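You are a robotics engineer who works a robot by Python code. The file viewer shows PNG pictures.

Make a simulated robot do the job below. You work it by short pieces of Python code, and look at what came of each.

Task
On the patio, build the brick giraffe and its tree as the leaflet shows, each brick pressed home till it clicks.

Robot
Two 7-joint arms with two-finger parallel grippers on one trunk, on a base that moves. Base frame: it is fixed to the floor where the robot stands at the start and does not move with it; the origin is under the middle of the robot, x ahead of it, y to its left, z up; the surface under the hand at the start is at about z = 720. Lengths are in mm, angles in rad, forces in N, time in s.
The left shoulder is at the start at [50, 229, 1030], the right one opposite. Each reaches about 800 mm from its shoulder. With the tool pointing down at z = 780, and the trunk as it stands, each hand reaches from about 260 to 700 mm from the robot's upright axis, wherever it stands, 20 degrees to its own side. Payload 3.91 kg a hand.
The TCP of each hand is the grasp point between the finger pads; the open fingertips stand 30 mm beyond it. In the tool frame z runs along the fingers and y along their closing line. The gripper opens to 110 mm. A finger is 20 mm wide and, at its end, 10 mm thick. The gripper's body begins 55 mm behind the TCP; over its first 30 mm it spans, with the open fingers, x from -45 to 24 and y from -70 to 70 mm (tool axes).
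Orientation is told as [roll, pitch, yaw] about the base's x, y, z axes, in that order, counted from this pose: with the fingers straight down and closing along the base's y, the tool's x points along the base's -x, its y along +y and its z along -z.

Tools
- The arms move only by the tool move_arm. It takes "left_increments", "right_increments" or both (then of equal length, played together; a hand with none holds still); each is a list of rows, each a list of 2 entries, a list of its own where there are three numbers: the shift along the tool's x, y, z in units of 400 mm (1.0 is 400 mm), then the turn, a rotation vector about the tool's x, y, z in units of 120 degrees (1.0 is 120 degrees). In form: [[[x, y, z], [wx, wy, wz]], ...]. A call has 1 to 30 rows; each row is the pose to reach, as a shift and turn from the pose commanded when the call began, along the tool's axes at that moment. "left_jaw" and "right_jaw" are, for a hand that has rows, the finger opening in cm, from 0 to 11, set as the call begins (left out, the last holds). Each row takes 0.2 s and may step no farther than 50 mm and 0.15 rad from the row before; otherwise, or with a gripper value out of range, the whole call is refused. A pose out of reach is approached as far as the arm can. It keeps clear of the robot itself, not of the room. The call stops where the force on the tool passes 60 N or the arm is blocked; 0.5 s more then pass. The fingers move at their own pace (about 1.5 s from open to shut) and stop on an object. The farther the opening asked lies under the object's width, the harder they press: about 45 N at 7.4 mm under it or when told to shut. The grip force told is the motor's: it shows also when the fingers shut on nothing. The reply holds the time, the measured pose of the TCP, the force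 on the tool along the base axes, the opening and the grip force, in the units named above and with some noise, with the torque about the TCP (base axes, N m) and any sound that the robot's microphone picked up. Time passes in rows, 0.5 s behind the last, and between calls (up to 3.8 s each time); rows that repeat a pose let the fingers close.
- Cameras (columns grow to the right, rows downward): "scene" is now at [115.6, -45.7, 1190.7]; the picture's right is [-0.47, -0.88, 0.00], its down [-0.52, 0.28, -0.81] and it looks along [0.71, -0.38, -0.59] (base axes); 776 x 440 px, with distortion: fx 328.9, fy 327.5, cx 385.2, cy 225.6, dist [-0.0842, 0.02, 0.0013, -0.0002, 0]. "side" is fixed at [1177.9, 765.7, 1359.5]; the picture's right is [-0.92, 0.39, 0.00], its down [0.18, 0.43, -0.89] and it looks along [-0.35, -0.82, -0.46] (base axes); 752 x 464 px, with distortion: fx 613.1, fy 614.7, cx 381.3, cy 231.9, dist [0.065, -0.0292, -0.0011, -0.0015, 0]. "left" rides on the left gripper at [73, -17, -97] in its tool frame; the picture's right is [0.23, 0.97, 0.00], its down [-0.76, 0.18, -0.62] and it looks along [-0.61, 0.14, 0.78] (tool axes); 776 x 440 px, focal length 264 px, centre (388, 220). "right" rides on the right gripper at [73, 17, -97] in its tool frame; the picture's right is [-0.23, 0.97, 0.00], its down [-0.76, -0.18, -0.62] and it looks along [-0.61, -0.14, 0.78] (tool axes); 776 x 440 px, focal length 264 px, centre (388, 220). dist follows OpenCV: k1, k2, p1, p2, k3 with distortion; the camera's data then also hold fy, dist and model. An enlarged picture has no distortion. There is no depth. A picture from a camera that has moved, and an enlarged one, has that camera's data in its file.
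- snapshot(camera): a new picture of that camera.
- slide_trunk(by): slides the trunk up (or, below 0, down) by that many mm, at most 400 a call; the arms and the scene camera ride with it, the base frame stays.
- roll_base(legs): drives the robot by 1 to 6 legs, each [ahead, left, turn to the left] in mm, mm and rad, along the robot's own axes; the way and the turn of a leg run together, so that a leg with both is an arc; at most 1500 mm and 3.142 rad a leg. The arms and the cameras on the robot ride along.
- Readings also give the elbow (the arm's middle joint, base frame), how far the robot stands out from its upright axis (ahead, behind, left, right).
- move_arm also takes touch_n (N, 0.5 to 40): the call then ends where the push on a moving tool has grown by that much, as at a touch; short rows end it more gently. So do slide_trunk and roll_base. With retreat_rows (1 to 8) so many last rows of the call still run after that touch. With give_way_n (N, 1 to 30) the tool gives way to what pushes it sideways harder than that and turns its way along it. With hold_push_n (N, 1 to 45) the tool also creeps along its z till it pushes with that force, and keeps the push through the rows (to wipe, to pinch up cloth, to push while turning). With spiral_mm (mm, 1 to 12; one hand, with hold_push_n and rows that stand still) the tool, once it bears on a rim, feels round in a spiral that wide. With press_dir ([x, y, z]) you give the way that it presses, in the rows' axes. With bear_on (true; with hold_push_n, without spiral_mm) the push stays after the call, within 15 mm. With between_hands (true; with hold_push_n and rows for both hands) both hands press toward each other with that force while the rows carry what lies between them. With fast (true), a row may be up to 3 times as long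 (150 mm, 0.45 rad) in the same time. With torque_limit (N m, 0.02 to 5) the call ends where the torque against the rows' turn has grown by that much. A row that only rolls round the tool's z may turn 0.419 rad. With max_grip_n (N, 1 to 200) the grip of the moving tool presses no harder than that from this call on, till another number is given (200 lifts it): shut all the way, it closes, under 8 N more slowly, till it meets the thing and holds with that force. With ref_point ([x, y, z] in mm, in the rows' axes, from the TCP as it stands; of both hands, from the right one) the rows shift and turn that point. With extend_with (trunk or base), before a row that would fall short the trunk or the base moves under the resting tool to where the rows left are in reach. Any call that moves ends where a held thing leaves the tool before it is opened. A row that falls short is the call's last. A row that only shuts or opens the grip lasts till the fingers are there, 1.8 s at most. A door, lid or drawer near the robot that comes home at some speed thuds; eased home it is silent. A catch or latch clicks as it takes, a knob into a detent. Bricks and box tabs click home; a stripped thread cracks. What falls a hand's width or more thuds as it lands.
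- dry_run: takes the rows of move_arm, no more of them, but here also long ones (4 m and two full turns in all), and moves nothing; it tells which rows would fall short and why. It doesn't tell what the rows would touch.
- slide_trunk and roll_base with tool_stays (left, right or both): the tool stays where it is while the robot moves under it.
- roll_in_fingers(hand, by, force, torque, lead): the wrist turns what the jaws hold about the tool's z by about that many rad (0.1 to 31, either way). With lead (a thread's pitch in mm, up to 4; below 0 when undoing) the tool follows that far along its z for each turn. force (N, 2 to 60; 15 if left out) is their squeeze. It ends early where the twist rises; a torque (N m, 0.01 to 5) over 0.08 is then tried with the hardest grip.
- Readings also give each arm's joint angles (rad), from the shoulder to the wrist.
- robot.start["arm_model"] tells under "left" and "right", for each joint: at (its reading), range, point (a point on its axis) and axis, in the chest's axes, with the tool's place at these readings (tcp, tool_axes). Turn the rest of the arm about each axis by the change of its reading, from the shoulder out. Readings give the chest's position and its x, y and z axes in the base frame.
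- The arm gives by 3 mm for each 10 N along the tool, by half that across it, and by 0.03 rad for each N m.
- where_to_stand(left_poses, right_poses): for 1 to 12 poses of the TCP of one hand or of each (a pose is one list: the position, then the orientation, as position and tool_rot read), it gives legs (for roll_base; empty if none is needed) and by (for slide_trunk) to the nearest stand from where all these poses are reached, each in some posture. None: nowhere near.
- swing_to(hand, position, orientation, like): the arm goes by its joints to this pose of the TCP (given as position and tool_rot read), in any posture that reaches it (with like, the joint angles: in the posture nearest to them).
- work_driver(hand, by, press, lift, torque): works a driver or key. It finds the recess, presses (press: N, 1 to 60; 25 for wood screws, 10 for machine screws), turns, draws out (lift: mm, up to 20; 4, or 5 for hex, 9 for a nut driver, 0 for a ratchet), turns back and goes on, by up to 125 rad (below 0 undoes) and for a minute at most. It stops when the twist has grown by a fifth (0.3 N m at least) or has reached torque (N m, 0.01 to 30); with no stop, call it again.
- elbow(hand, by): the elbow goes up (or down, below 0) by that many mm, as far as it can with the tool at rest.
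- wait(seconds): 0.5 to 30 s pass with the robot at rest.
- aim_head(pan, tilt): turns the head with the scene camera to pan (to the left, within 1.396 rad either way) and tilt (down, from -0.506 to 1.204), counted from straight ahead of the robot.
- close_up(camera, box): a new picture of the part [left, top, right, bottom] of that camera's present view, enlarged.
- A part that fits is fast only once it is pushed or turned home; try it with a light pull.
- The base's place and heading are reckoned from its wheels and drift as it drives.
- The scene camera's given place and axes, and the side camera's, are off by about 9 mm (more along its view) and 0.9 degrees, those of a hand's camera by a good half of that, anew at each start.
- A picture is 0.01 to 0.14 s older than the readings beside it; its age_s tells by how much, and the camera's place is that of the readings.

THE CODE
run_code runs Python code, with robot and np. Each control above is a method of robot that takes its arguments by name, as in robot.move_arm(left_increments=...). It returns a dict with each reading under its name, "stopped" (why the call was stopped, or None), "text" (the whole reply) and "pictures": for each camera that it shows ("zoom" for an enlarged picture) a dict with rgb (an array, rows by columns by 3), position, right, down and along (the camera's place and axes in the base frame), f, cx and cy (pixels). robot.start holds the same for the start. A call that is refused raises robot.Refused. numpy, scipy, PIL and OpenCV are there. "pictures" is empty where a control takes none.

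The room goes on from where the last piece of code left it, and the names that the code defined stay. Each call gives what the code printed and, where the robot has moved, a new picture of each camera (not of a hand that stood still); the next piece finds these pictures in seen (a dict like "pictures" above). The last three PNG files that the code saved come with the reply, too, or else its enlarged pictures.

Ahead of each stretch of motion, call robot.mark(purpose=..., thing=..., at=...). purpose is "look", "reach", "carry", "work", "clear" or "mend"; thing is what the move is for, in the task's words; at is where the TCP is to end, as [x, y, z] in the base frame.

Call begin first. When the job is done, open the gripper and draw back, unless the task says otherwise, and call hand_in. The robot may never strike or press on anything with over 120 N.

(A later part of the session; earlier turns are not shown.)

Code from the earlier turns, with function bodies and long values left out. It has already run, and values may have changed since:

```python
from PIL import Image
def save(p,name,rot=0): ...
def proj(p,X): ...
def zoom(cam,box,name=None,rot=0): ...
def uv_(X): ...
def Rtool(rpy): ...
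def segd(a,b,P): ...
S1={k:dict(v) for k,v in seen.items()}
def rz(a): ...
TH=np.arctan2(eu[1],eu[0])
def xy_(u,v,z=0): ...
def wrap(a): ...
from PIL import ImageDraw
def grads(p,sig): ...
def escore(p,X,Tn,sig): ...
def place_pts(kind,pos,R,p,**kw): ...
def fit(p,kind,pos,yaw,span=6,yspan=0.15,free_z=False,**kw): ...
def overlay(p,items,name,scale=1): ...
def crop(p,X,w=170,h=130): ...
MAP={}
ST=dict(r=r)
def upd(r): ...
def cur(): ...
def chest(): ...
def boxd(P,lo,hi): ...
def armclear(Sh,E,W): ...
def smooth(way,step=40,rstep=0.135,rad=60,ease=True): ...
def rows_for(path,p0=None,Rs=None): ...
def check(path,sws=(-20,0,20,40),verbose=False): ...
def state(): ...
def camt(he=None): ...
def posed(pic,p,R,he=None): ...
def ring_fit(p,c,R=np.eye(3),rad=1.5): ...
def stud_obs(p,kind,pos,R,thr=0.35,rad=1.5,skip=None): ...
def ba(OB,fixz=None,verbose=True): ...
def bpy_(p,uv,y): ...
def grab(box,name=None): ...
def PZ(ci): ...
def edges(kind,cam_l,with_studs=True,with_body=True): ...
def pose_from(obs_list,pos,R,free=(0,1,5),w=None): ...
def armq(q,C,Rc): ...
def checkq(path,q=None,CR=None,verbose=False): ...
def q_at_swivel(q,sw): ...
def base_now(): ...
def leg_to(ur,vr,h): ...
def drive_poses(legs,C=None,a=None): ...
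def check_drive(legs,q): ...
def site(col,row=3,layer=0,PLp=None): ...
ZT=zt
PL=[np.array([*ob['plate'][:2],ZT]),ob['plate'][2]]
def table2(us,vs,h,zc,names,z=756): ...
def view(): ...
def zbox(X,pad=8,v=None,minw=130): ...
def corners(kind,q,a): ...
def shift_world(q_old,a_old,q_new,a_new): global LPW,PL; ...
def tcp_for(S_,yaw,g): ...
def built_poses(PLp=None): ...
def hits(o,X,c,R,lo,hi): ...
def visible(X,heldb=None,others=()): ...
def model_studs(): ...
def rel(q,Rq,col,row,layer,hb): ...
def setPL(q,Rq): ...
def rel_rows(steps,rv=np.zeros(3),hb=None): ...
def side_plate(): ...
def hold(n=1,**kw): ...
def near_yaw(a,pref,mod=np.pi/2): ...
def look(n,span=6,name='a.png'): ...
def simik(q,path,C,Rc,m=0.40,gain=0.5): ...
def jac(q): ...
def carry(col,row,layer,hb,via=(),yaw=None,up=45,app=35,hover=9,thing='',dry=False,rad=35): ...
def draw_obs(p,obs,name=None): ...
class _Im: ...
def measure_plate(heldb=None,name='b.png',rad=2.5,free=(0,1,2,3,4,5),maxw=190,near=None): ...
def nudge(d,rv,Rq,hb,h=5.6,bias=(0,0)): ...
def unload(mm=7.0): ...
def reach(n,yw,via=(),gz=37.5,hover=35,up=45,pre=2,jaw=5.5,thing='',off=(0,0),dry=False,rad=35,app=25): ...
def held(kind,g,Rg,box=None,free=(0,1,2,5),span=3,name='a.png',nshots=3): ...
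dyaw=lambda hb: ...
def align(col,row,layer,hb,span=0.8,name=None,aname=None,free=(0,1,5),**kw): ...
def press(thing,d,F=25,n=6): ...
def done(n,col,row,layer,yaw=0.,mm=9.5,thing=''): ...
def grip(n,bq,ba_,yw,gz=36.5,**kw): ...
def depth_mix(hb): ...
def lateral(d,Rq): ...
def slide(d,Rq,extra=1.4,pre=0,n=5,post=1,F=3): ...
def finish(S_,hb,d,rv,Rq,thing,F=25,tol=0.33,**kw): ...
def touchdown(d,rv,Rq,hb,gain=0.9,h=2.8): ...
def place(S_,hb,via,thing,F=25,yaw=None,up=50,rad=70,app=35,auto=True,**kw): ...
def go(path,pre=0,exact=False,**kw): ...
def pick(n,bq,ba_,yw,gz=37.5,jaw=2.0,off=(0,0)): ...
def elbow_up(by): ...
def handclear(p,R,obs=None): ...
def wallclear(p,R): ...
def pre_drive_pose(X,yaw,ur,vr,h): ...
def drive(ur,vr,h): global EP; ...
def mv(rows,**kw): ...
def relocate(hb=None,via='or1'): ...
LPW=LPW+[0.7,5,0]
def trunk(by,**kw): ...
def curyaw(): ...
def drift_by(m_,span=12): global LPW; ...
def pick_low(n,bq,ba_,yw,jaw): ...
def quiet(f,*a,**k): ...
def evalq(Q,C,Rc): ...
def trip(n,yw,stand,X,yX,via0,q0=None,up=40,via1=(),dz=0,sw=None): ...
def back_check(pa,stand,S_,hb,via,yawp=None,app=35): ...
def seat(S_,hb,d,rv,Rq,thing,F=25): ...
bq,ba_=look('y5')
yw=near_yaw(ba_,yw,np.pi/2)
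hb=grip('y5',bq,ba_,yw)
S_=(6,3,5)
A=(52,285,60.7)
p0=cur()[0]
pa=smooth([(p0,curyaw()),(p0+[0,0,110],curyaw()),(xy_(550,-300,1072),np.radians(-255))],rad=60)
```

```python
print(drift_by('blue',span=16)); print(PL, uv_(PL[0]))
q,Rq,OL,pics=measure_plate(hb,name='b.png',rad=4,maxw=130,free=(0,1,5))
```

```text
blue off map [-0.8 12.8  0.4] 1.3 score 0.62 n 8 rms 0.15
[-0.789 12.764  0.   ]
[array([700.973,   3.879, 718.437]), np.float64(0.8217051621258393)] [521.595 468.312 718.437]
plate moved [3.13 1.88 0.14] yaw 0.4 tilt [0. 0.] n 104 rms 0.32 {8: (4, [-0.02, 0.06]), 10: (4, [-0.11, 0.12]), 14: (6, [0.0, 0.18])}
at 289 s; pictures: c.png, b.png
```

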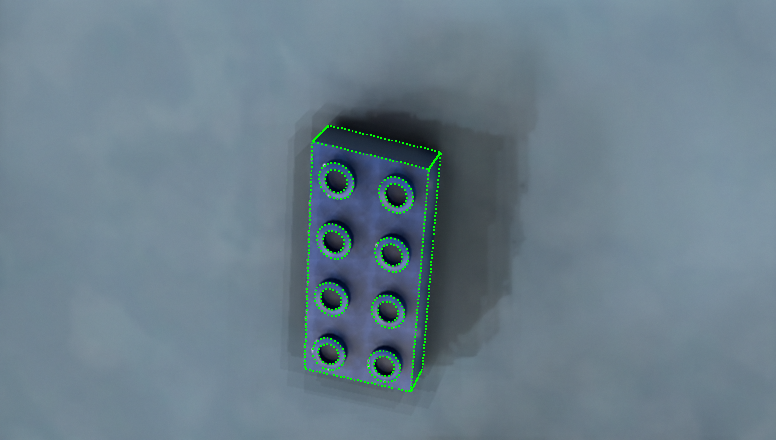

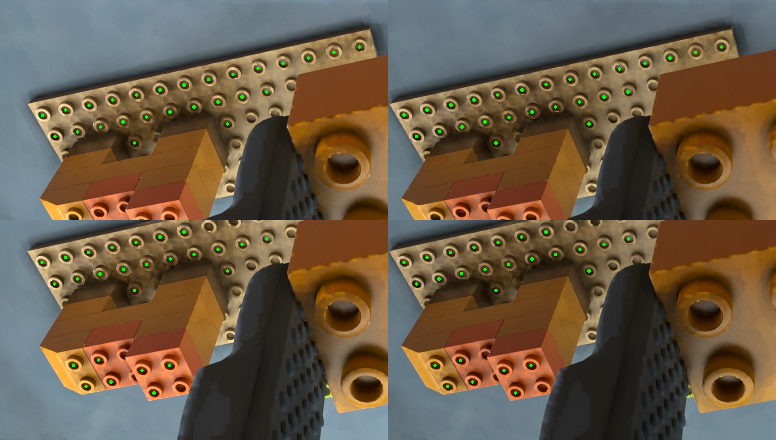

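```python
setPL(q,Rq)
ck,hb,d,rv,Rq=place(S_,hb,[(xy_(590,440,975),np.radians(-160))],"yellow 2x2 brick, second of the giraffe's neck",up=0,auto=False,rad=70)
```

```text
16 rows; arm clear 5 @ 15 hand 148 @ 5 swivel 6 -15 6 -13 reach 366 411 joint margins [1.64 0.73 1.67 0.53 0.91 0.21 1.89]
t 293.0 stopped None | p [715.1  17.2 869.1] uv [523. 488.] rot [-0.001, 0.004, -2.316] F [-0.5, 0.3, 0.1] T [-0.01, -0.05, 0.0] w 30.2 grip 45.4
  q [0.571, 1.03, -0.682, 1.963, -2.0, 1.698, 0.202] swivel -20 elbow [ 559.  194. 1030.] clear -18 178 chest [ 234.7  178.1 1163.8] base [237.5, 181.1, 0.343]
   ["right joints allow a turn about the tool's z of: [2.967, -3.142]", 'stops so far: 1']
held [-1.06  0.29 36.91] rpy [  0.     0.   -90.03] n 4 rms 0.4
held [-1.17  0.27 37.09] rpy [  0.     0.   -90.11] n 4 rms 0.39
plate moved [-1.23 -0.16 -0.09] yaw -0.01 tilt [-0.06 -0.  ] n 37 rms 0.48 {8: (5, [0.03, 0.03]), 10: (2, [-0.03, 0.0]), 12: (3, [-0.09, -0.31])}
to site (plate axes) [  0.21   1.51 -11.25] turn left (deg, plate axes) [-0.11  0.23  0.28]
at 293 s; pictures: scene, right, side, a.png, b.png
```

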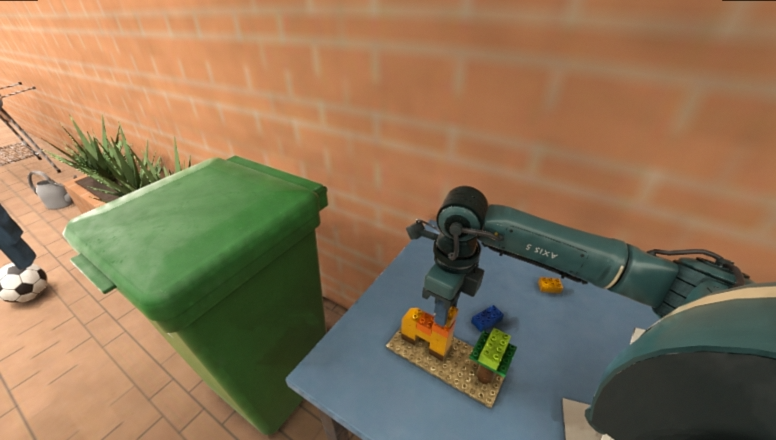

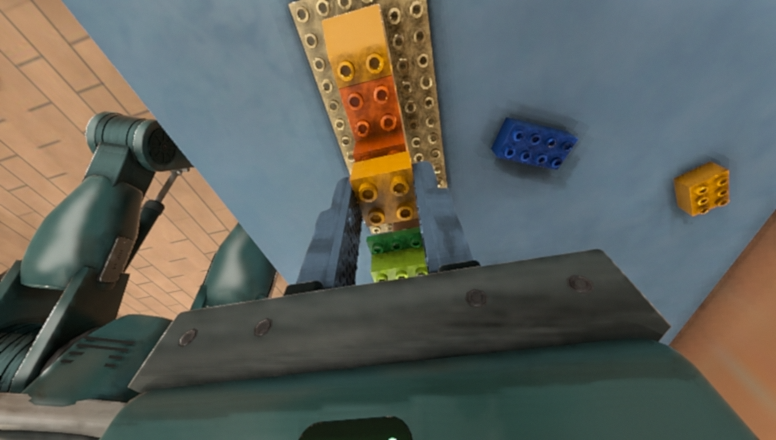

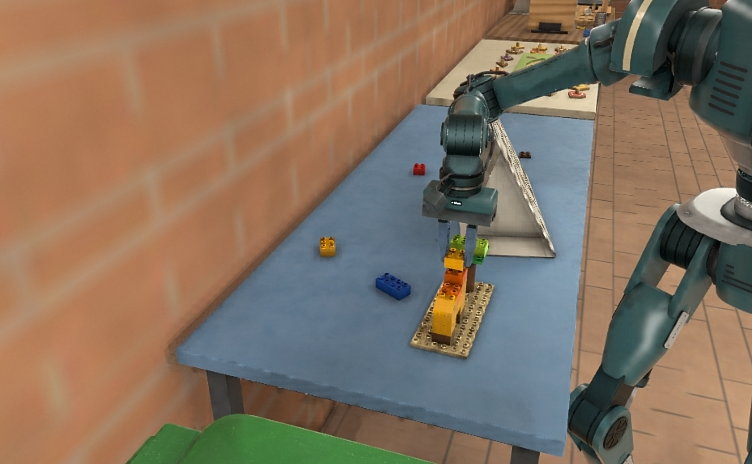

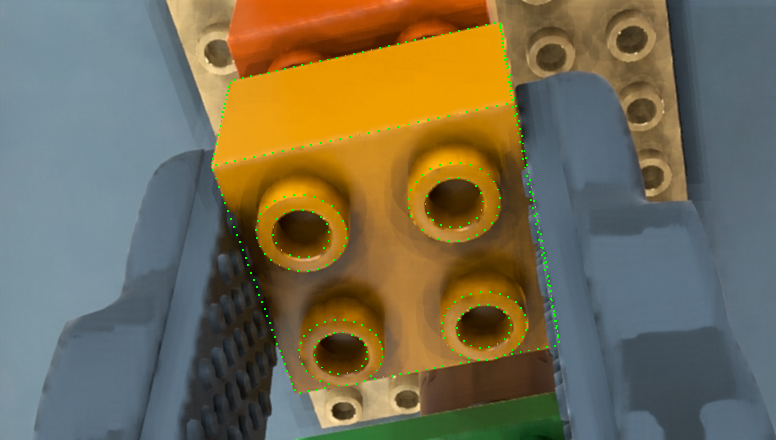

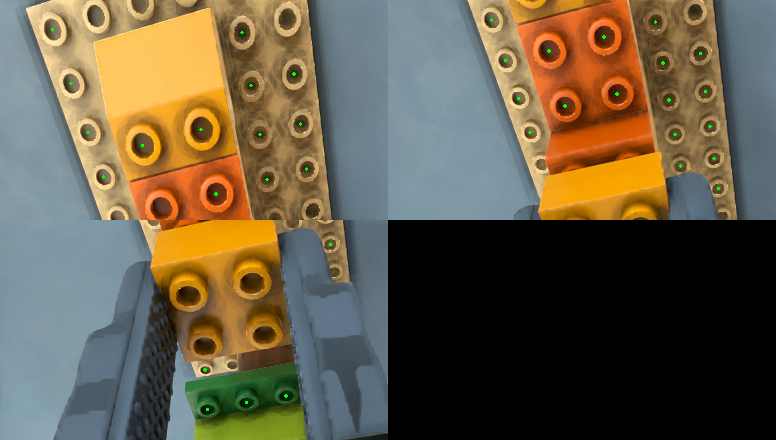

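```python
z=zoom('side',[430,40,620,157]); save(z['rgb'],'a.png')
z=zoom('side',[420,150,600,261]); save(z['rgb'],'b.png')
z=zoom('scene',[540,240,776,374]); save(z['rgb'],'c.png')
print(ST['r']['text'])
C,Rc=chest(); Sh,E,W,t,R=armq(np.array(ST['r']['right_joint angles']),C,Rc); print(uv_(Sh),uv_(E),uv_(W),segd(Sh,E,LPW),segd(E,W,LPW),np.linalg.norm(LPW-E,axis=1).min())
```

```text
time_s: 293.0
left_position: [614.8, 559.1, 1133.8]
left_tool_rot: [0.0, 0.001, 0.341]
left_force: [0.0, 0.9, -0.4]
left_torque: [0.0, 0.01, 0.01]
left_gripper_width: 110.1
left_finger_force: 0.1
left_joint angles: [1.682, 0.733, -1.216, 1.55, 1.653, -2.0, 0.85]
left_elbow: [367.2, 672.4, 1196.9]
right_position: [715.1, 17.2, 869.1]
right_tool_rot: [-0.001, 0.004, -2.316]
right_force: [-0.5, 0.3, 0.1]
right_torque: [-0.01, -0.05, 0.0]
right_gripper_width: 30.2
right_finger_force: 45.4
right_joint angles: [0.571, 1.03, -0.682, 1.963, -2.0, 1.698, 0.202]
right_elbow: [547.1, -225.8, 1029.8]
right joints allow a turn about the tool's z of: [2.967, -3.142]
trunk travel left (down, up): [-383.0, 120.0]
robot x, y, heading: [237.5, 181.1, 0.343]
stands out: [533.0, 295.0, 494.0, 562.0]
chest position: [234.7, 178.1, 1163.8]
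chest axes: [[0.942, 0.3355, 0.0001], [-0.3355, 0.942, 0.0], [0.0, 0.0, 1.0]]
head pan, tilt: [-0.487, 0.632]
stops so far: 1
[ 282.013  222.526 1163.805] [ 559.832  189.838 1028.799] [ 523.392  486.546 1060.467] 50.246792740526864 50.90488053366968 50.90488053366968
at 293 s; pictures: a.png, b.png, c.png
```

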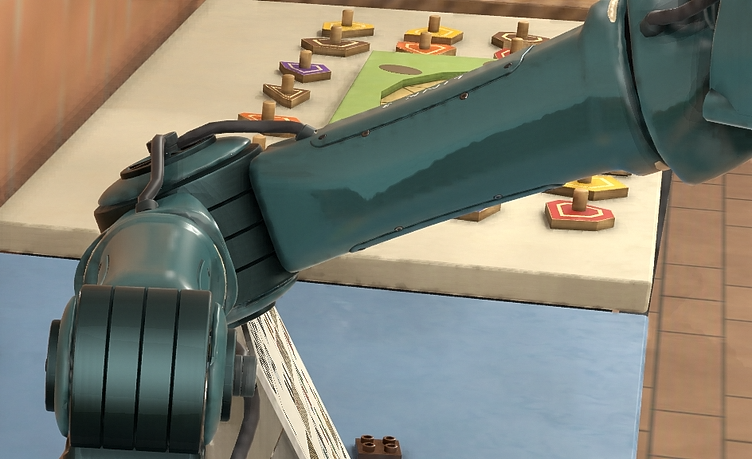

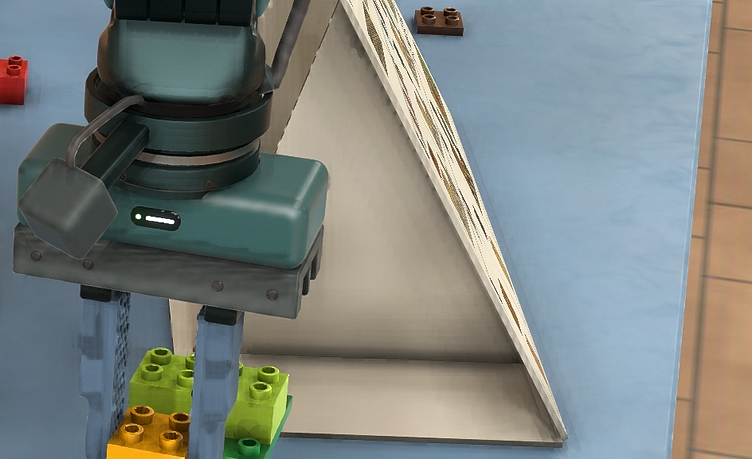

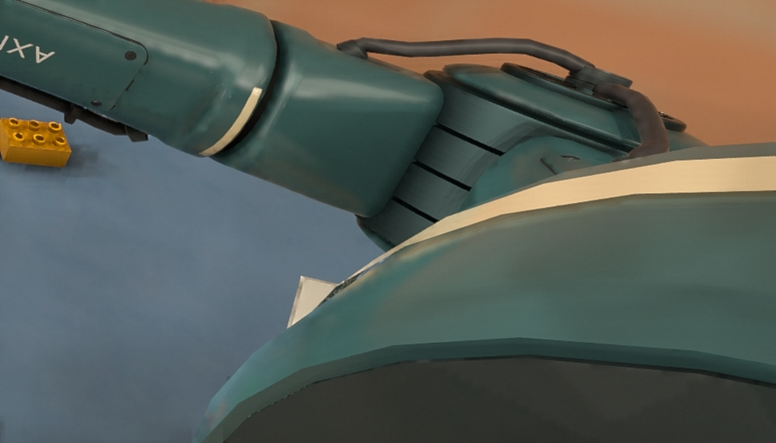

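```python
before=seen['side']['rgb'].copy()
robot.mark(purpose="mend",thing="elbow away from the leaflet",at=cur()[0].tolist())
elbow_up(100)
z=zoom('side',[420,150,600,261]); save(z['rgb'],'b.png')
now=robot.snapshot(camera='side')['pictures']['side']['rgb']
import cv2
g0=cv2.cvtColor(S1['side']['rgb'],cv2.COLOR_RGB2GRAY).astype(np.float32) if 'rgb' in S1['side'] else None
g1=cv2.cvtColor(now,cv2.COLOR_RGB2GRAY).astype(np.float32); gb=cv2.cvtColor(before,cv2.COLOR_RGB2GRAY).astype(np.float32)
for nm,(x0,y0,x1,y1) in dict(foot=(505,215,570,268),mid=(498,140,545,215)).items():
    for lab,ga in (('start',g0),('elbow low',gb)):
        if ga is None: continue
        M=np.eye(2,3,dtype=np.float32); cc,M=cv2.findTransformECC(ga[y0:y1,x0:x1],g1[y0:y1,x0:x1],M,cv2.MOTION_TRANSLATION); print(nm,lab,round(cc,3),M[:,2].round(2))
```

```text
t 294.6 stopped None | p [715.2  17.2 869.1] uv [523. 488.] rot [-0.001, 0.003, -2.316] F [-0.3, 0.1, -0.5] T [0.0, -0.02, -0.05] w 30.2 grip 45.2
  q [1.281, 1.187, -1.573, 1.962, -1.777, 1.358, 0.314] swivel 4 elbow [ 589.  203. 1126.] clear 82 179 chest [ 235.1  179.8 1164. ] base [237.5, 181.1, 0.343]
   ['stops so far: 1']
foot start 0.969 [ 0.06 -0.04]
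foot elbow low 1.0 [0.01 0.02]
mid start 0.79 [0.38 0.06]
mid elbow low 0.999 [-0.03 -0.04]
at 295 s; pictures: scene, side, b.png
```

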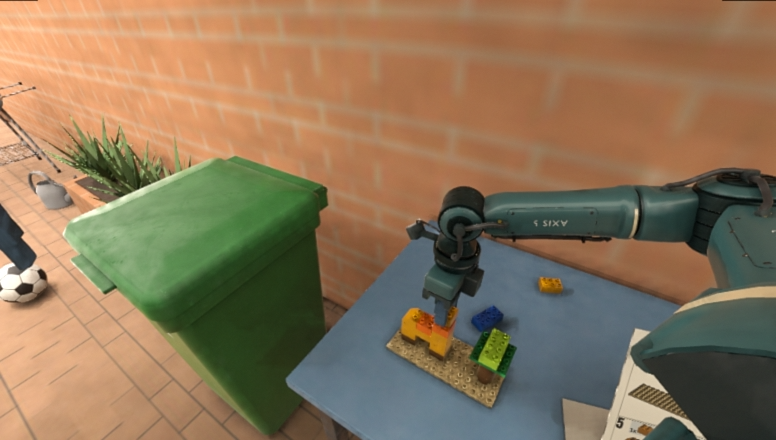

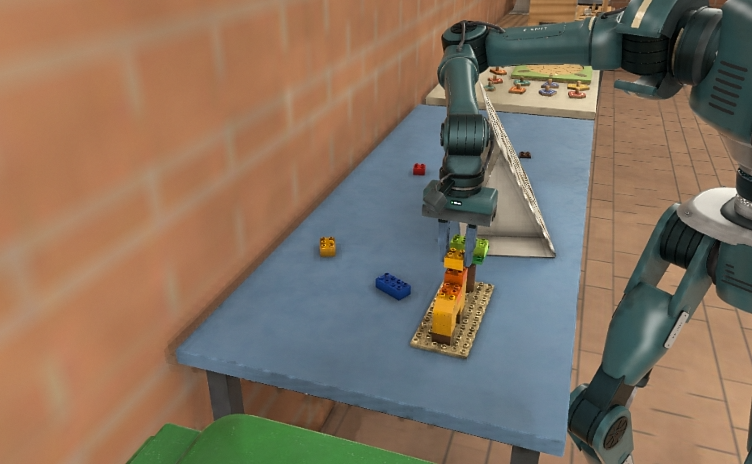

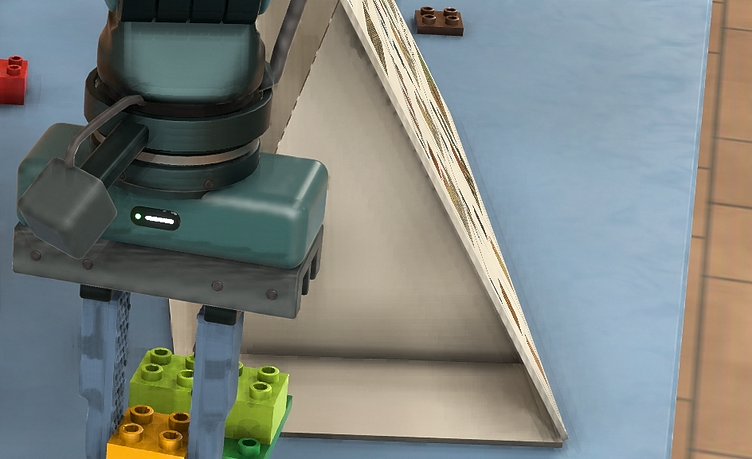

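```python
_checkq0=checkq
def checkq(path,q=None,CR=None,verbose=False,lim=25):
    Q=_checkq0(path,q,CR,verbose); C,Rc=chest() if CR is None else CR; e=evalq(Q,C,Rc)
    assert min(e[0],e[1])>=lim,('too close to the leaflet',e)
    return Q
hb,d,rv,Rq=align(*S_,hb)
ck,hb,d,rv,Rq=seat(S_,hb,d,rv,Rq,"yellow 2x2 brick, second of the giraffe's neck")
```

```text
held [-1.15  0.25 37.09] rpy [  0.     0.   -89.99] n 4 rms 0.64
plate moved [-0.01 -0.11 -0.29] yaw 0.11 tilt [-0.08  0.01] n 38 rms 0.42 {8: (5, [0.01, 0.01]), 10: (2, [-0.01, 0.03]), 12: (3, [-0.07, -0.23])}
to site (plate axes) [  0.1    1.58 -11.45] turn left (deg, plate axes) [-0.13  0.19  0.27]
t 295.7 stopped None | p [713.4  19.8 861.7] uv [520. 488.] rot [-0.001, 0.004, -2.316] F [-1.0, -0.2, 2.1] T [0.01, 0.04, -0.01] w 30.2 grip 44.8
  q [1.262, 1.18, -1.576, 1.957, -1.792, 1.342, 0.319] swivel 4 elbow [ 591.  203. 1120.] clear 76 179 chest [ 235.   179.7 1164.1] base [237.5, 181.1, 0.343]
   ["right joints allow a turn about the tool's z of: [2.618, -3.316]", 'stops so far: 1']
held [-1.16  0.26 37.09] rpy [  0.     0.   -89.89] n 4 rms 0.41
plate moved [-0.88  1.41  0.28] yaw -0.09 tilt [-0.04  0.06] n 48 rms 0.4 {10: (4, [-0.04, 0.01]), 8: (6, [0.05, 0.01]), 12: (2, [-0.15, -0.29])}
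to site (plate axes) [-0.09 -0.   -3.5 ] turn left (deg, plate axes) [-0.1   0.29  0.09]
t 297.1 stopped None | p [714.7  20.7 858.2] uv [521. 490.] rot [0.001, 0.003, -2.316] F [-3.6, -3.7, 25.9] T [-0.12, 0.21, 0.02] w 30.2 grip 45.2
  q [1.251, 1.173, -1.576, 1.946, -1.799, 1.335, 0.318] swivel 4 elbow [ 590.  205. 1118.] clear 74 180 chest [ 231.8  178.1 1164.5] base [237.5, 181.1, 0.343]
   ["right joints allow a turn about the tool's z of: [2.618, -3.316]", 'heard: click', 'stops so far: 1']
held [-1.17  0.26 37.09] rpy [  0.     0.   -89.87] n 4 rms 0.41
plate moved [1.36 0.84 0.29] yaw -0.0 tilt [-0.03  0.01] n 47 rms 0.47 {10: (4, [-0.05, 0.0]), 8: (6, [0.06, 0.02]), 12: (2, [-0.18, -0.37])}
to site (plate axes) [-0.15 -0.02  0.02] turn left (deg, plate axes) [0.03 0.18 0.06]
CLICK
at 297 s; pictures: scene, right, side, a.png, c.png
```

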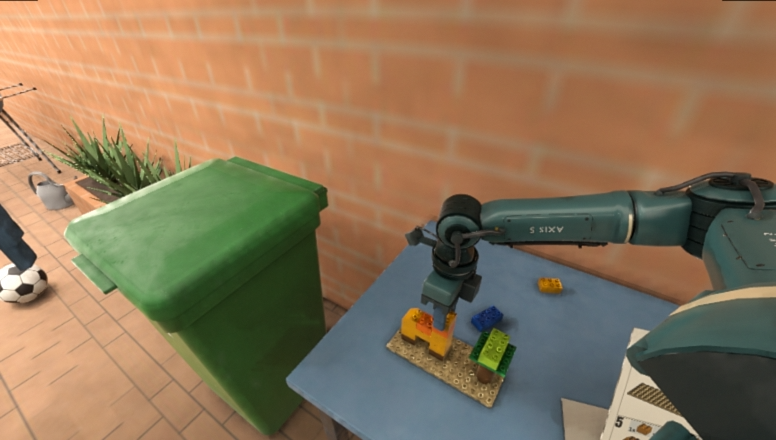

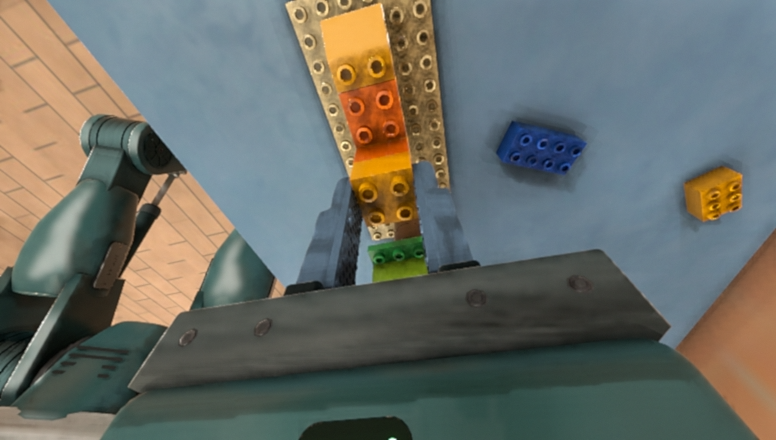

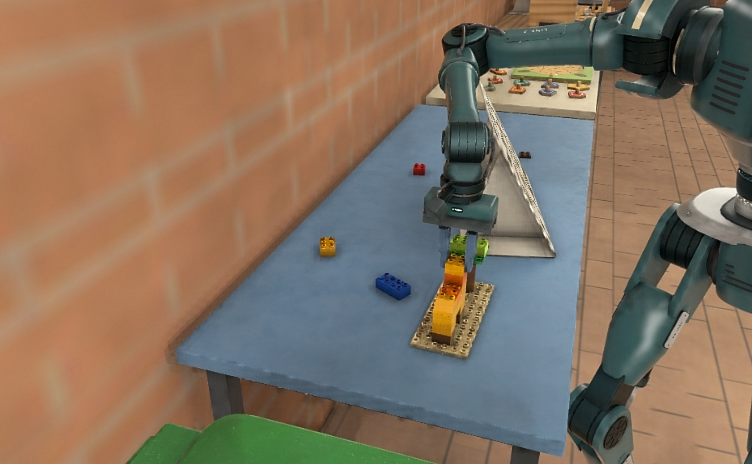

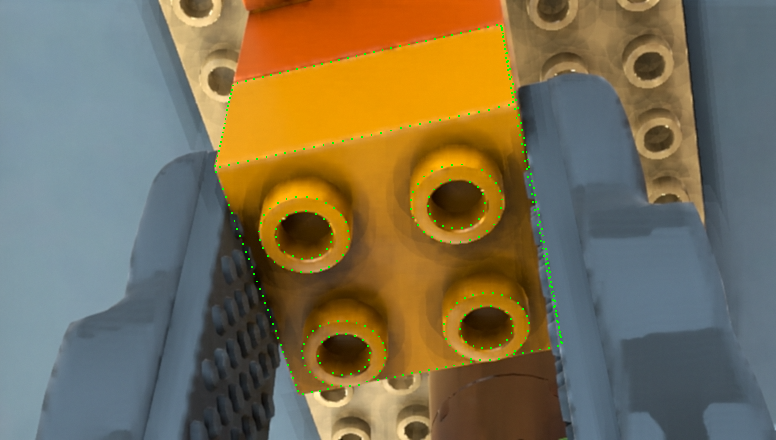

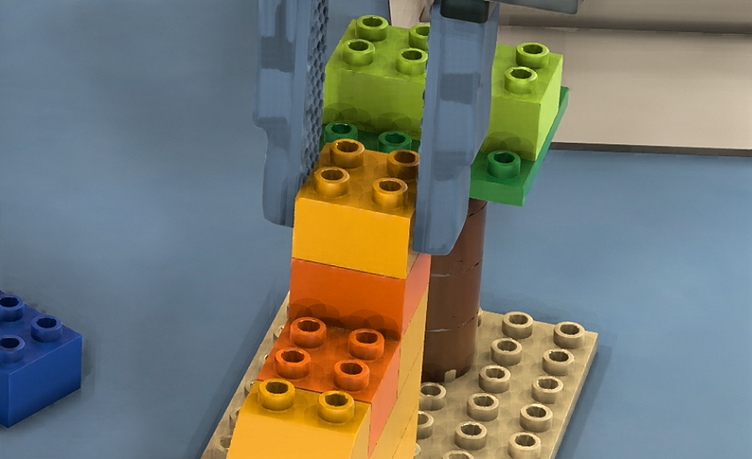

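```python
print(uv_(MAP['or3'][0]),np.degrees(MAP['or3'][1]))
for stand in [(42,-110,45),(45,-160,52),(50,-200,60),(40,-60,40)]:
    for yo,yX in ((-129,-140),(-219,-190),(-309,-235)):
        yw=near_yaw(MAP['or3'][1],np.radians(yo),np.pi/2)
        r=trip('or3',yw,stand,xy_(735,-255,900),np.radians(yX),[(xy_(640,470,915),curyaw())],up=45,via1=[(xy_(670,-265,850),yw)]); print(stand,yo,len(r[0]),r[1:])
```

```text
[ 650.365 -255.149  718.437] -38.66462205080508
(42, -110, 45) -129 10 ((82, 154, 502, 99, np.float64(0.56)), 9, (86, 59, 92, 63), (55, 24, 491, 140, np.float64(0.69)), 29, array([761., 341., 900.]))
(42, -110, 45) -219 11 ((81, 168, 502, 77, np.float64(0.56)), 9, (86, 52, 63, 63), (55, 21, 495, 101, np.float64(0.67)), 29, array([761., 341., 900.]))
(42, -110, 45) -309 16 ((82, 175, 502, 72, np.float64(0.56)), 9, (86, 88, 64, 63), (55, 42, 499, 105, np.float64(0.6)), 29, array([761., 341., 900.]))
(45, -160, 52) -129 11 ((81, 139, 485, 113, np.float64(0.56)), 11, (89, 54, 108, 60), (55, 24, 474, 140, np.float64(0.72)), 32, array([751., 304., 900.]))
(45, -160, 52) -219 12 ((81, 154, 485, 82, np.float64(0.56)), 11, (89, 48, 76, 60), (55, 21, 478, 101, np.float64(0.7)), 32, array([751., 304., 900.]))
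(45, -160, 52) -309 17 ((82, 175, 485, 83, np.float64(0.56)), 11, (89, 77, 79, 60), (55, 42, 482, 105, np.float64(0.47)), 32, array([751., 304., 900.]))
(50, -200, 60) -129 12 ((81, 117, 468, 120, np.float64(0.56)), 14, (90, 46, 121, 55), (55, 24, 457, 140, np.float64(0.66)), 36, array([741., 246., 900.]))
(50, -200, 60) -219 13 ((81, 132, 468, 88, np.float64(0.56)), 14, (91, 45, 88, 55), (55, 21, 461, 101, np.float64(0.67)), 36, array([741., 246., 900.]))
(50, -200, 60) -309 18 ((82, 147, 468, 95, np.float64(0.56)), 14, (91, 64, 95, 55), (55, 42, 465, 105, np.float64(0.38)), 36, array([741., 246., 900.]))
(40, -60, 40) -129 10 ((82, 160, 518, 83, np.float64(0.56)), 8, (84, 63, 75, 65), (55, 24, 507, 140, np.float64(0.67)), 28, array([774., 357., 900.]))
(40, -60, 40) -219 10 ((82, 172, 518, 69, np.float64(0.56)), 8, (84, 55, 50, 65), (55, 21, 511, 101, np.float64(0.65)), 28, array([774., 357., 900.]))
(40, -60, 40) -309 16 ((81, 175, 518, 57, np.float64(0.56)), 8, (84, 94, 48, 65), (55, 42, 515, 105, np.float64(0.64)), 28, array([774., 357., 900.]))
at 297 s; pictures: none, as the robot has not moved
```

```python
stand=(38,-110,45); yw=near_yaw(MAP['or3'][1],np.radians(-129),np.pi/2)
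done('y5',*S_,mm=9.5,thing="yellow neck brick")
r=trip('or3',yw,stand,xy_(738,-262,900),np.radians(-145),[(xy_(640,470,915),curyaw())],up=45,via1=[(xy_(675,-265,850),yw)]); print(r[1:])
robot.mark(purpose="reach",thing="orange 2x2 brick",at=(MAP['or3'][0]+[0,0,36.5]).tolist())
checkq(r[0]); go(r[0],pre=2,right_jaw=5.5); state()
dp=drive_poses([leg_to(*stand)]); e=[evalq([np.array(ST['r']['right_joint angles'])],c,rz(a)) for c,a in dp]; e=np.array(e).min(0); print(e)
if min(e[0],e[1],e[3])>35: drive(*stand)
```

```text
unloaded: F [-3.2, -0.3, 4.4] z 858.3
((81, 156, 509, 93, np.float64(0.55)), 9, (87, 64, 85, 62), (55, 24, 498, 134, np.float64(0.68)), 28, array([770., 339., 900.]))
10 rows; arm clear 81 @ 0 hand 156 @ 5 swivel 3 2 9 9 reach 372 509 joint margins [1.61 1.1  1.01 0.55 1.1  0.57 2.29]
t 302.0 stopped None | p [ 800.4 -261.8  895.9] uv [772. 336.] rot [0.005, 0.005, -2.243] F [-0.7, 0.9, 1.4] T [0.0, -0.02, -0.01] w 55.5 grip 0.1
  q [1.227, 1.478, -1.442, 1.316, -1.546, 1.351, -0.723] swivel 9 elbow [ 574.  116. 1150.] clear 94 189 chest [ 234.5  179.7 1164. ] base [237.5, 181.1, 0.343]
   ["right joints allow a turn about the tool's z of: [3.665, -2.269]", 'stops so far: 1']
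[ 85.    63.   507.    86.     0.66]
drive: arm 85 hand 63 thigh gap 69 end [  38.    -110.003 1164.   ] 45.0 tcp [ 736.213 -266.119  896.594] shoulder [ 235.283 -236.575 1164.   ]
t 304.8 stopped None | p [ 361.7 -701.8  896.4] uv [ 736. -285.] rot [0.002, 0.004, -2.532] F [1.4, -0.3, -0.3] T [-0.02, -0.01, -0.01] w 55.5 grip 0.1
  q [1.227, 1.477, -1.44, 1.314, -1.546, 1.353, -0.723] swivel 9 elbow [ 482. -436. 1150.] clear 152 96 chest [ -52.8 -120.1 1164.6] base [-56.3, -118.2, 0.056]
   ['stops so far: 1']
base [  40. -125. 1165.] 44.7
at 305 s; pictures: scene, right, left, side
```

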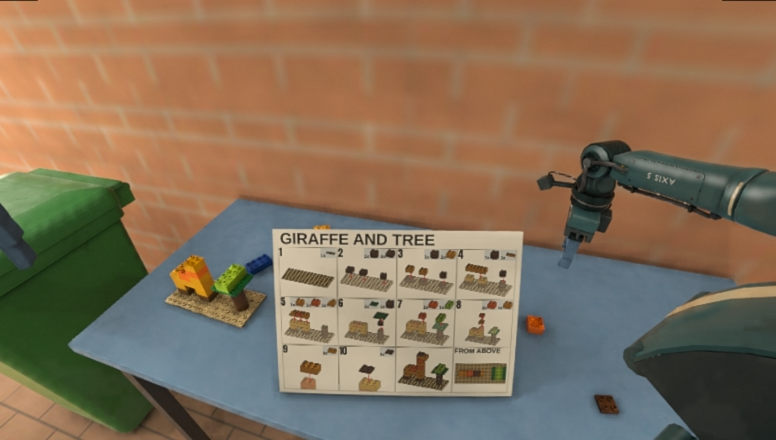

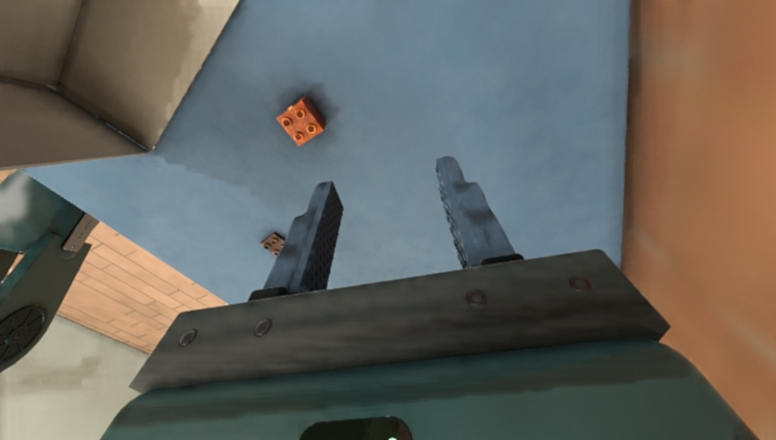

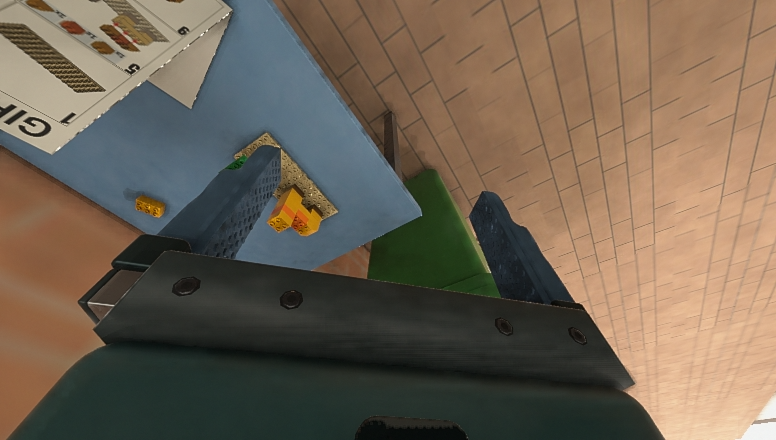

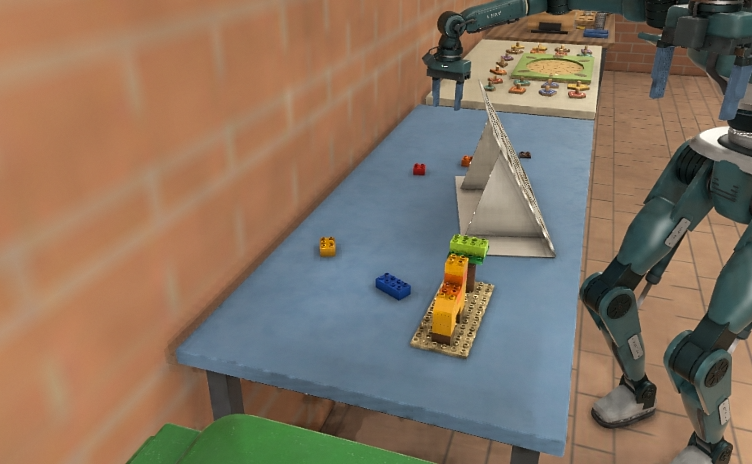

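```python
print(drift_by('or3',span=14))
yw=near_yaw(MAP['or3'][1],np.radians(-129),np.pi/2); T=MAP['or3'][0]+[0,0,36.5]
def draw_pts(pic,v,X,name):
    im=Image.fromarray(pic); dr=ImageDraw.Draw(im); X=X[(X-v['position'])@v['along']>30]
    for u_ in proj(v,X): dr.point(tuple(u_),fill=(255,0,0))
    save(np.array(im),name)
v=posed(dict(f=263.5,cx=388.,cy=220.),*cur()); draw_pts(seen['right']['rgb'],v,LPW,'a.png')
draw_pts(seen['side']['rgb'],S1['side'],LPW+[0,-13,0],'b.png')
for hz in (0,20,35,60,90):
    R=Rtool([0,0,yw]); p=T+[0,0,hz]; L=(LPW-p)@R
    print(hz,[round(x) for x in (boxd(L,[-12,-60,-55],[12,60,40]),boxd(L,[-45,-75,-135],[35,75,-55]),boxd(L,[40,-8,-132],[105,42,-82]),segd(p-135*R[:,2],p-190*R[:,2],LPW)-52)])
```

```text
or3 off map [ 6.4 -5.4 -0.3] 0.5 score 0.73 n 4 rms 0.12
[ 6.389 -5.369 -0.   ]
0 [84, 52, 24, 56]
20 [84, 52, 31, 54]
35 [81, 52, 37, 54]
60 [78, 52, 40, 53]
90 [78, 53, 26, 53]
at 305 s; pictures: c.png, a.png, b.png
```

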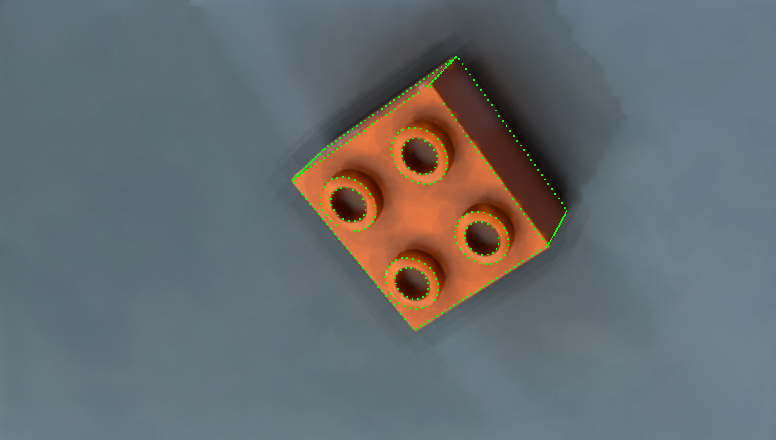

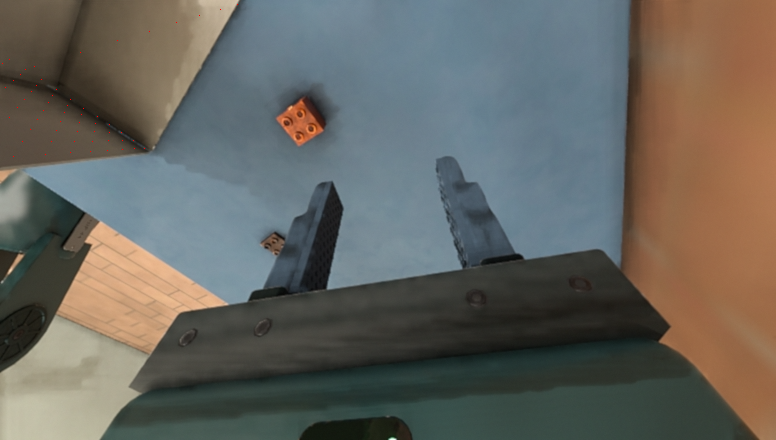

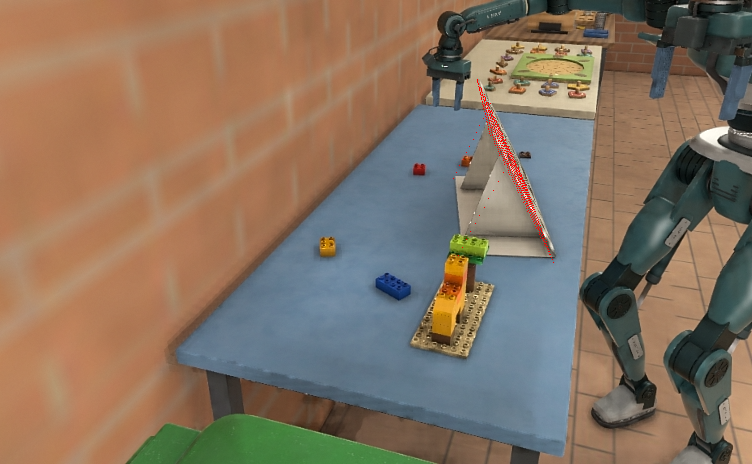

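```python
checkq.__defaults__=(None,None,False,22)
reach('or3',yw,via=[(T+rz(TH)@np.array([25,-8,0])+[0,0,90],yw)],up=0,pre=0,jaw=5.5,thing="orange 2x2 brick",rad=40,app=15)
bq,ba_=look('or3')
if np.linalg.norm(bq-MAP['or3'][0])<6:
    yw=near_yaw(ba_,yw,np.pi/2); checkq([(bq+[0,0,55],yw),(bq+[0,0,36.5],yw)],lim=20)
    hb=grip('or3',bq,ba_,yw)
    S_=(6,3,6); A=(52,285,60.7); p0=cur()[0]
    pa=smooth([(p0,curyaw()),(p0+[0,0,35],curyaw()),(p0+rz(TH)@np.array([40,-5,0])+[0,0,100],curyaw()),(xy_(742,-262,915),np.radians(-149))],rad=40)
    back_check(pa,A,S_,hb,[(xy_(640,470,935),PL[1]-np.pi)]); print(len(pa))
```

```text
7 rows; arm clear 55 @ 5 hand 24 @ 6 swivel 10 10 25 25 reach 456 498 joint margins [1.76 1.05 0.93 0.93 1.24 0.69 2.2 ]
t 306.3 stopped None | p [ 323.9 -627.5  786.6] uv [ 659. -254.] rot [0.004, 0.0, -2.247] F [-0.2, 0.2, 0.5] T [-0.01, -0.01, 0.01] w 55.5 grip 0.1
  q [1.011, 1.464, -1.566, 1.557, -1.632, 1.016, -0.73] swivel 22 elbow [ 482. -438. 1134.] clear 55 35 chest [ -54.2 -118.8 1163.3] base [-56.7, -118.5, 0.054]
   ["right joints allow a turn about the tool's z of: [3.665, -2.269]", 'stops so far: 1']
or3 off map [ 0.   0.  -0.7] 0.4 score 0.74 n 4 rms 0.29
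2 rows; arm clear 56 @ 0 hand 23 @ 1 swivel 23 23 25 25 reach 469 477 joint margins [1.98 1.13 0.97 0.99 1.24 1.02 2.25]
t 308.2 stopped None | p [ 323.  -627.4  758.7] uv [ 658. -255.] rot [0.004, -0.001, -2.239] F [0.6, -0.4, -0.1] T [-0.01, -0.01, 0.01] w 30.4 grip 45.1
  q [0.96, 1.414, -1.588, 1.496, -1.63, 0.942, -0.747] swivel 24 elbow [ 486. -431. 1124.] clear 57 23 chest [ -54.2 -118.8 1163.3] base [-56.7, -118.5, 0.054]
   ["right joints allow a turn about the tool's z of: [3.665, -2.269]", 'stops so far: 1']
by kinematics [ 0.    0.   38.72]
held [ 0.62  0.31 39.5 ] rpy [ 0.    0.   89.99] n 4 rms 0.68
lift (56, 31, 511, 116, np.float64(0.57)) drive (88, 55, 84, 60) after drive tcp [766. 348. 915.] -133 carry (65, 152, 501, 111, np.float64(0.48)) swivel 0
7
at 308 s; pictures: scene, right, side, a.png
```

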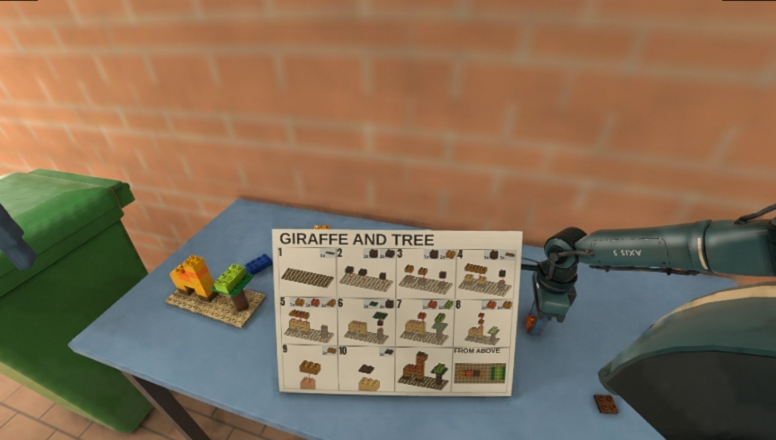

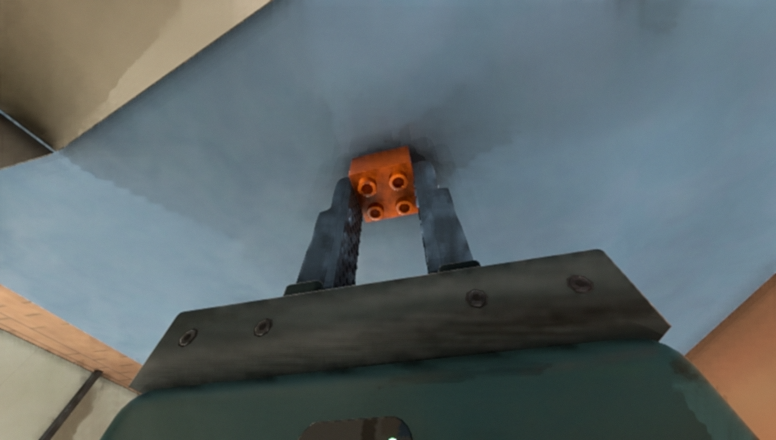

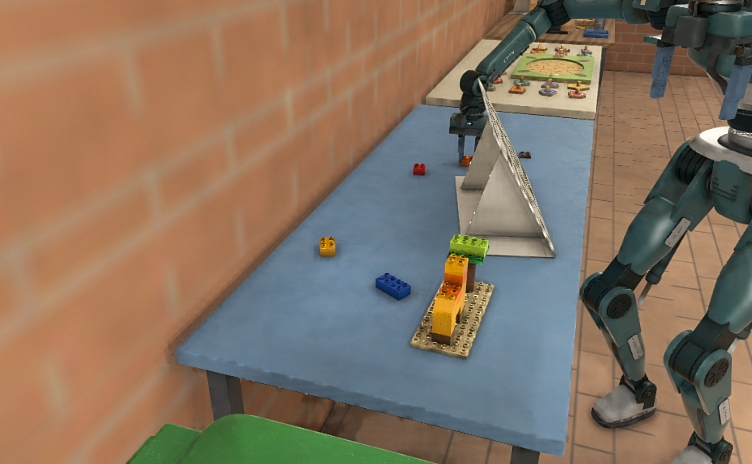

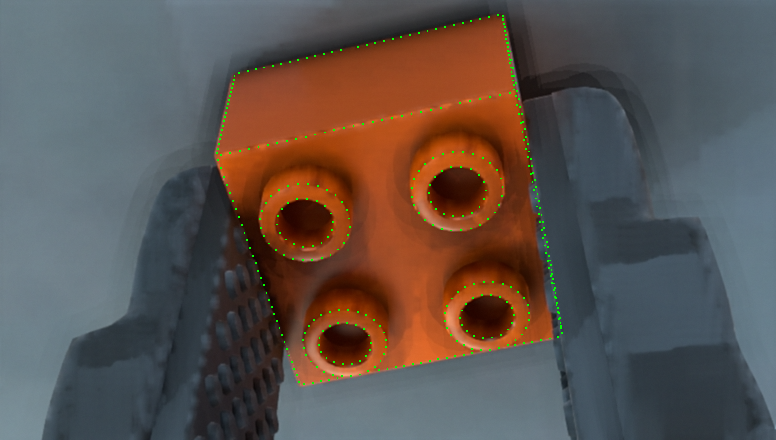

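```python
checkq.__defaults__=(None,None,False,25)
robot.mark(purpose="carry",thing="orange 2x2 brick to the giraffe's neck",at=tcp_for(site(*S_),PL[1]-np.pi,hb[1]).tolist())
checkq(pa); go(pa); state()
dp=drive_poses([leg_to(*A)]); e=[evalq([np.array(ST['r']['right_joint angles'])],c,rz(a)) for c,a in dp]; e=np.array(e).min(0); print(e)
if min(e[0],e[1],e[3])>35: drive(*A)
```

```text
7 rows; arm clear 56 @ 0 hand 31 @ 0 swivel 23 4 23 4 reach 464 511 joint margins [1.72 1.07 1.   0.97 1.23 0.57 2.18]
t 310.1 stopped None | p [ 379.2 -688.9  917.8] uv [ 741. -263.] rot [0.003, 0.0, -2.599] F [0.2, 0.2, -0.5] T [-0.02, 0.05, 0.03] w 30.4 grip 45.2
  q [1.208, 1.431, -1.332, 1.306, -1.587, 1.438, -0.62] swivel 4 elbow [ 490. -427. 1148.] clear 148 77 chest [ -54.3 -118.9 1163.3] base [-56.8, -118.5, 0.054]
   ["right joints allow a turn about the tool's z of: [3.491, -2.269]", 'stops so far: 1']
[ 88.    54.   509.    85.     0.57]
drive: arm 88 hand 54 thigh gap 72 end [  52.     285.003 1163.3  ] 60.70000000000002 tcp [765.183 346.912 916.449] shoulder [ 276.173  216.538 1163.3  ]
t 313.0 stopped None | p [ 807.5 -247.5  917.6] uv [768. 351.] rot [-0.005, 0.006, -2.321] F [0.7, -0.6, 0.5] T [-0.02, 0.02, 0.02] w 30.4 grip 45.0
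  q [1.206, 1.431, -1.33, 1.3, -1.58, 1.438, -0.627] swivel 4 elbow [ 573.  126. 1147.] clear 91 179 chest [ 236.3  180.7 1164.6] base [238.7, 182.8, 0.329]
   ['stops so far: 1']
base [  57.  292. 1165.] 60.5
at 313 s; pictures: scene, right, left, side
```

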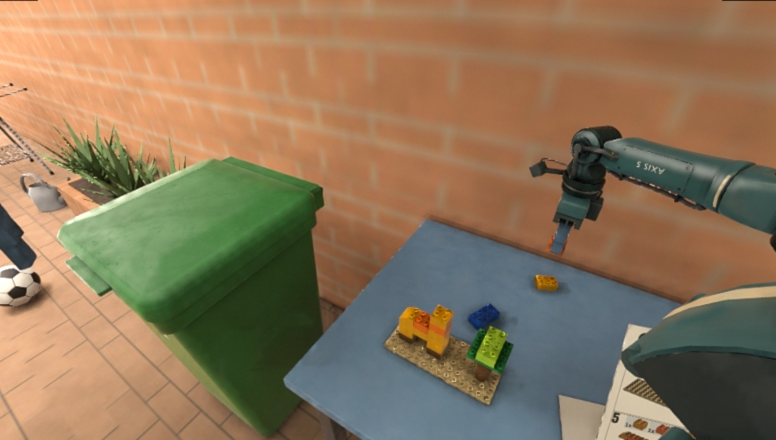

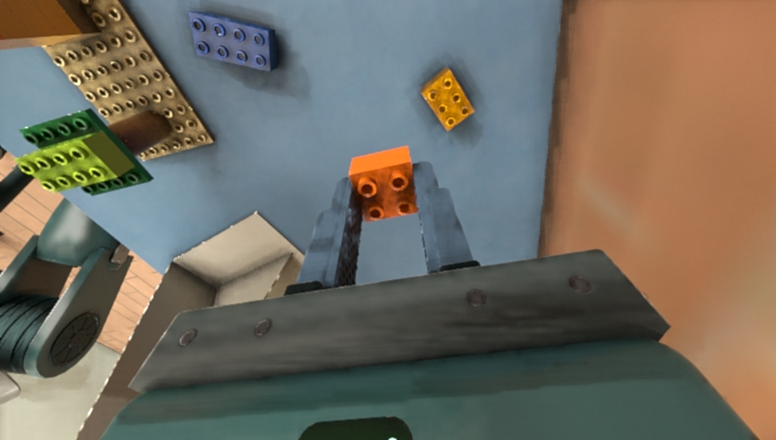

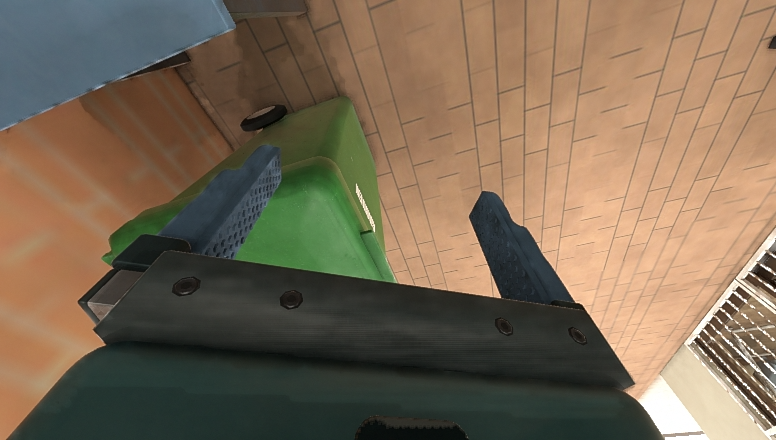

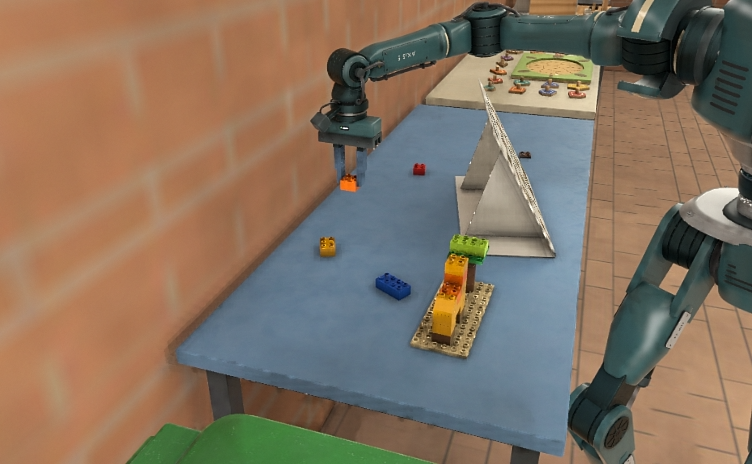

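```python
print(drift_by('blue',span=14))
q,Rq,OL,pics=measure_plate(hb,name='b.png',rad=4,maxw=130,free=(0,1,5)); setPL(q,Rq)
q2,a2=look('y23',span=10); MAP['y23']=(np.r_[q2[:2],ZT],a2); print(uv_(q2),np.degrees(a2))
pth=carry(*S_,hb,via=[(xy_(640,460,940),PL[1]-np.pi)],up=0,yaw=PL[1]-np.pi-dyaw(hb),rad=70,dry=True)
```

```text
blue off map [-4.9  9.5  0.8] 1.5 score 0.69 n 8 rms 0.1
[-4.947  9.532  0.   ]
plate moved [ 0.27 -2.37  1.09] yaw 0.23 tilt [0. 0.] n 89 rms 1.61 {12: (11, [-0.12, -0.41]), 13: (9, [-0.21, -0.65])}
y23 off map [3.6 1.7 0.5] 1.2 score 0.79 n 6 rms 0.25
[828.524 342.27  718.968] 73.54000334727918
12 rows; arm clear 67 @ 11 hand 153 @ 3 swivel 3 -3 3 -1 reach 366 497 joint margins [1.71 1.13 1.17 0.52 1.06 0.47 2.45]
at 313 s; pictures: c.png, b.png, a.png
```

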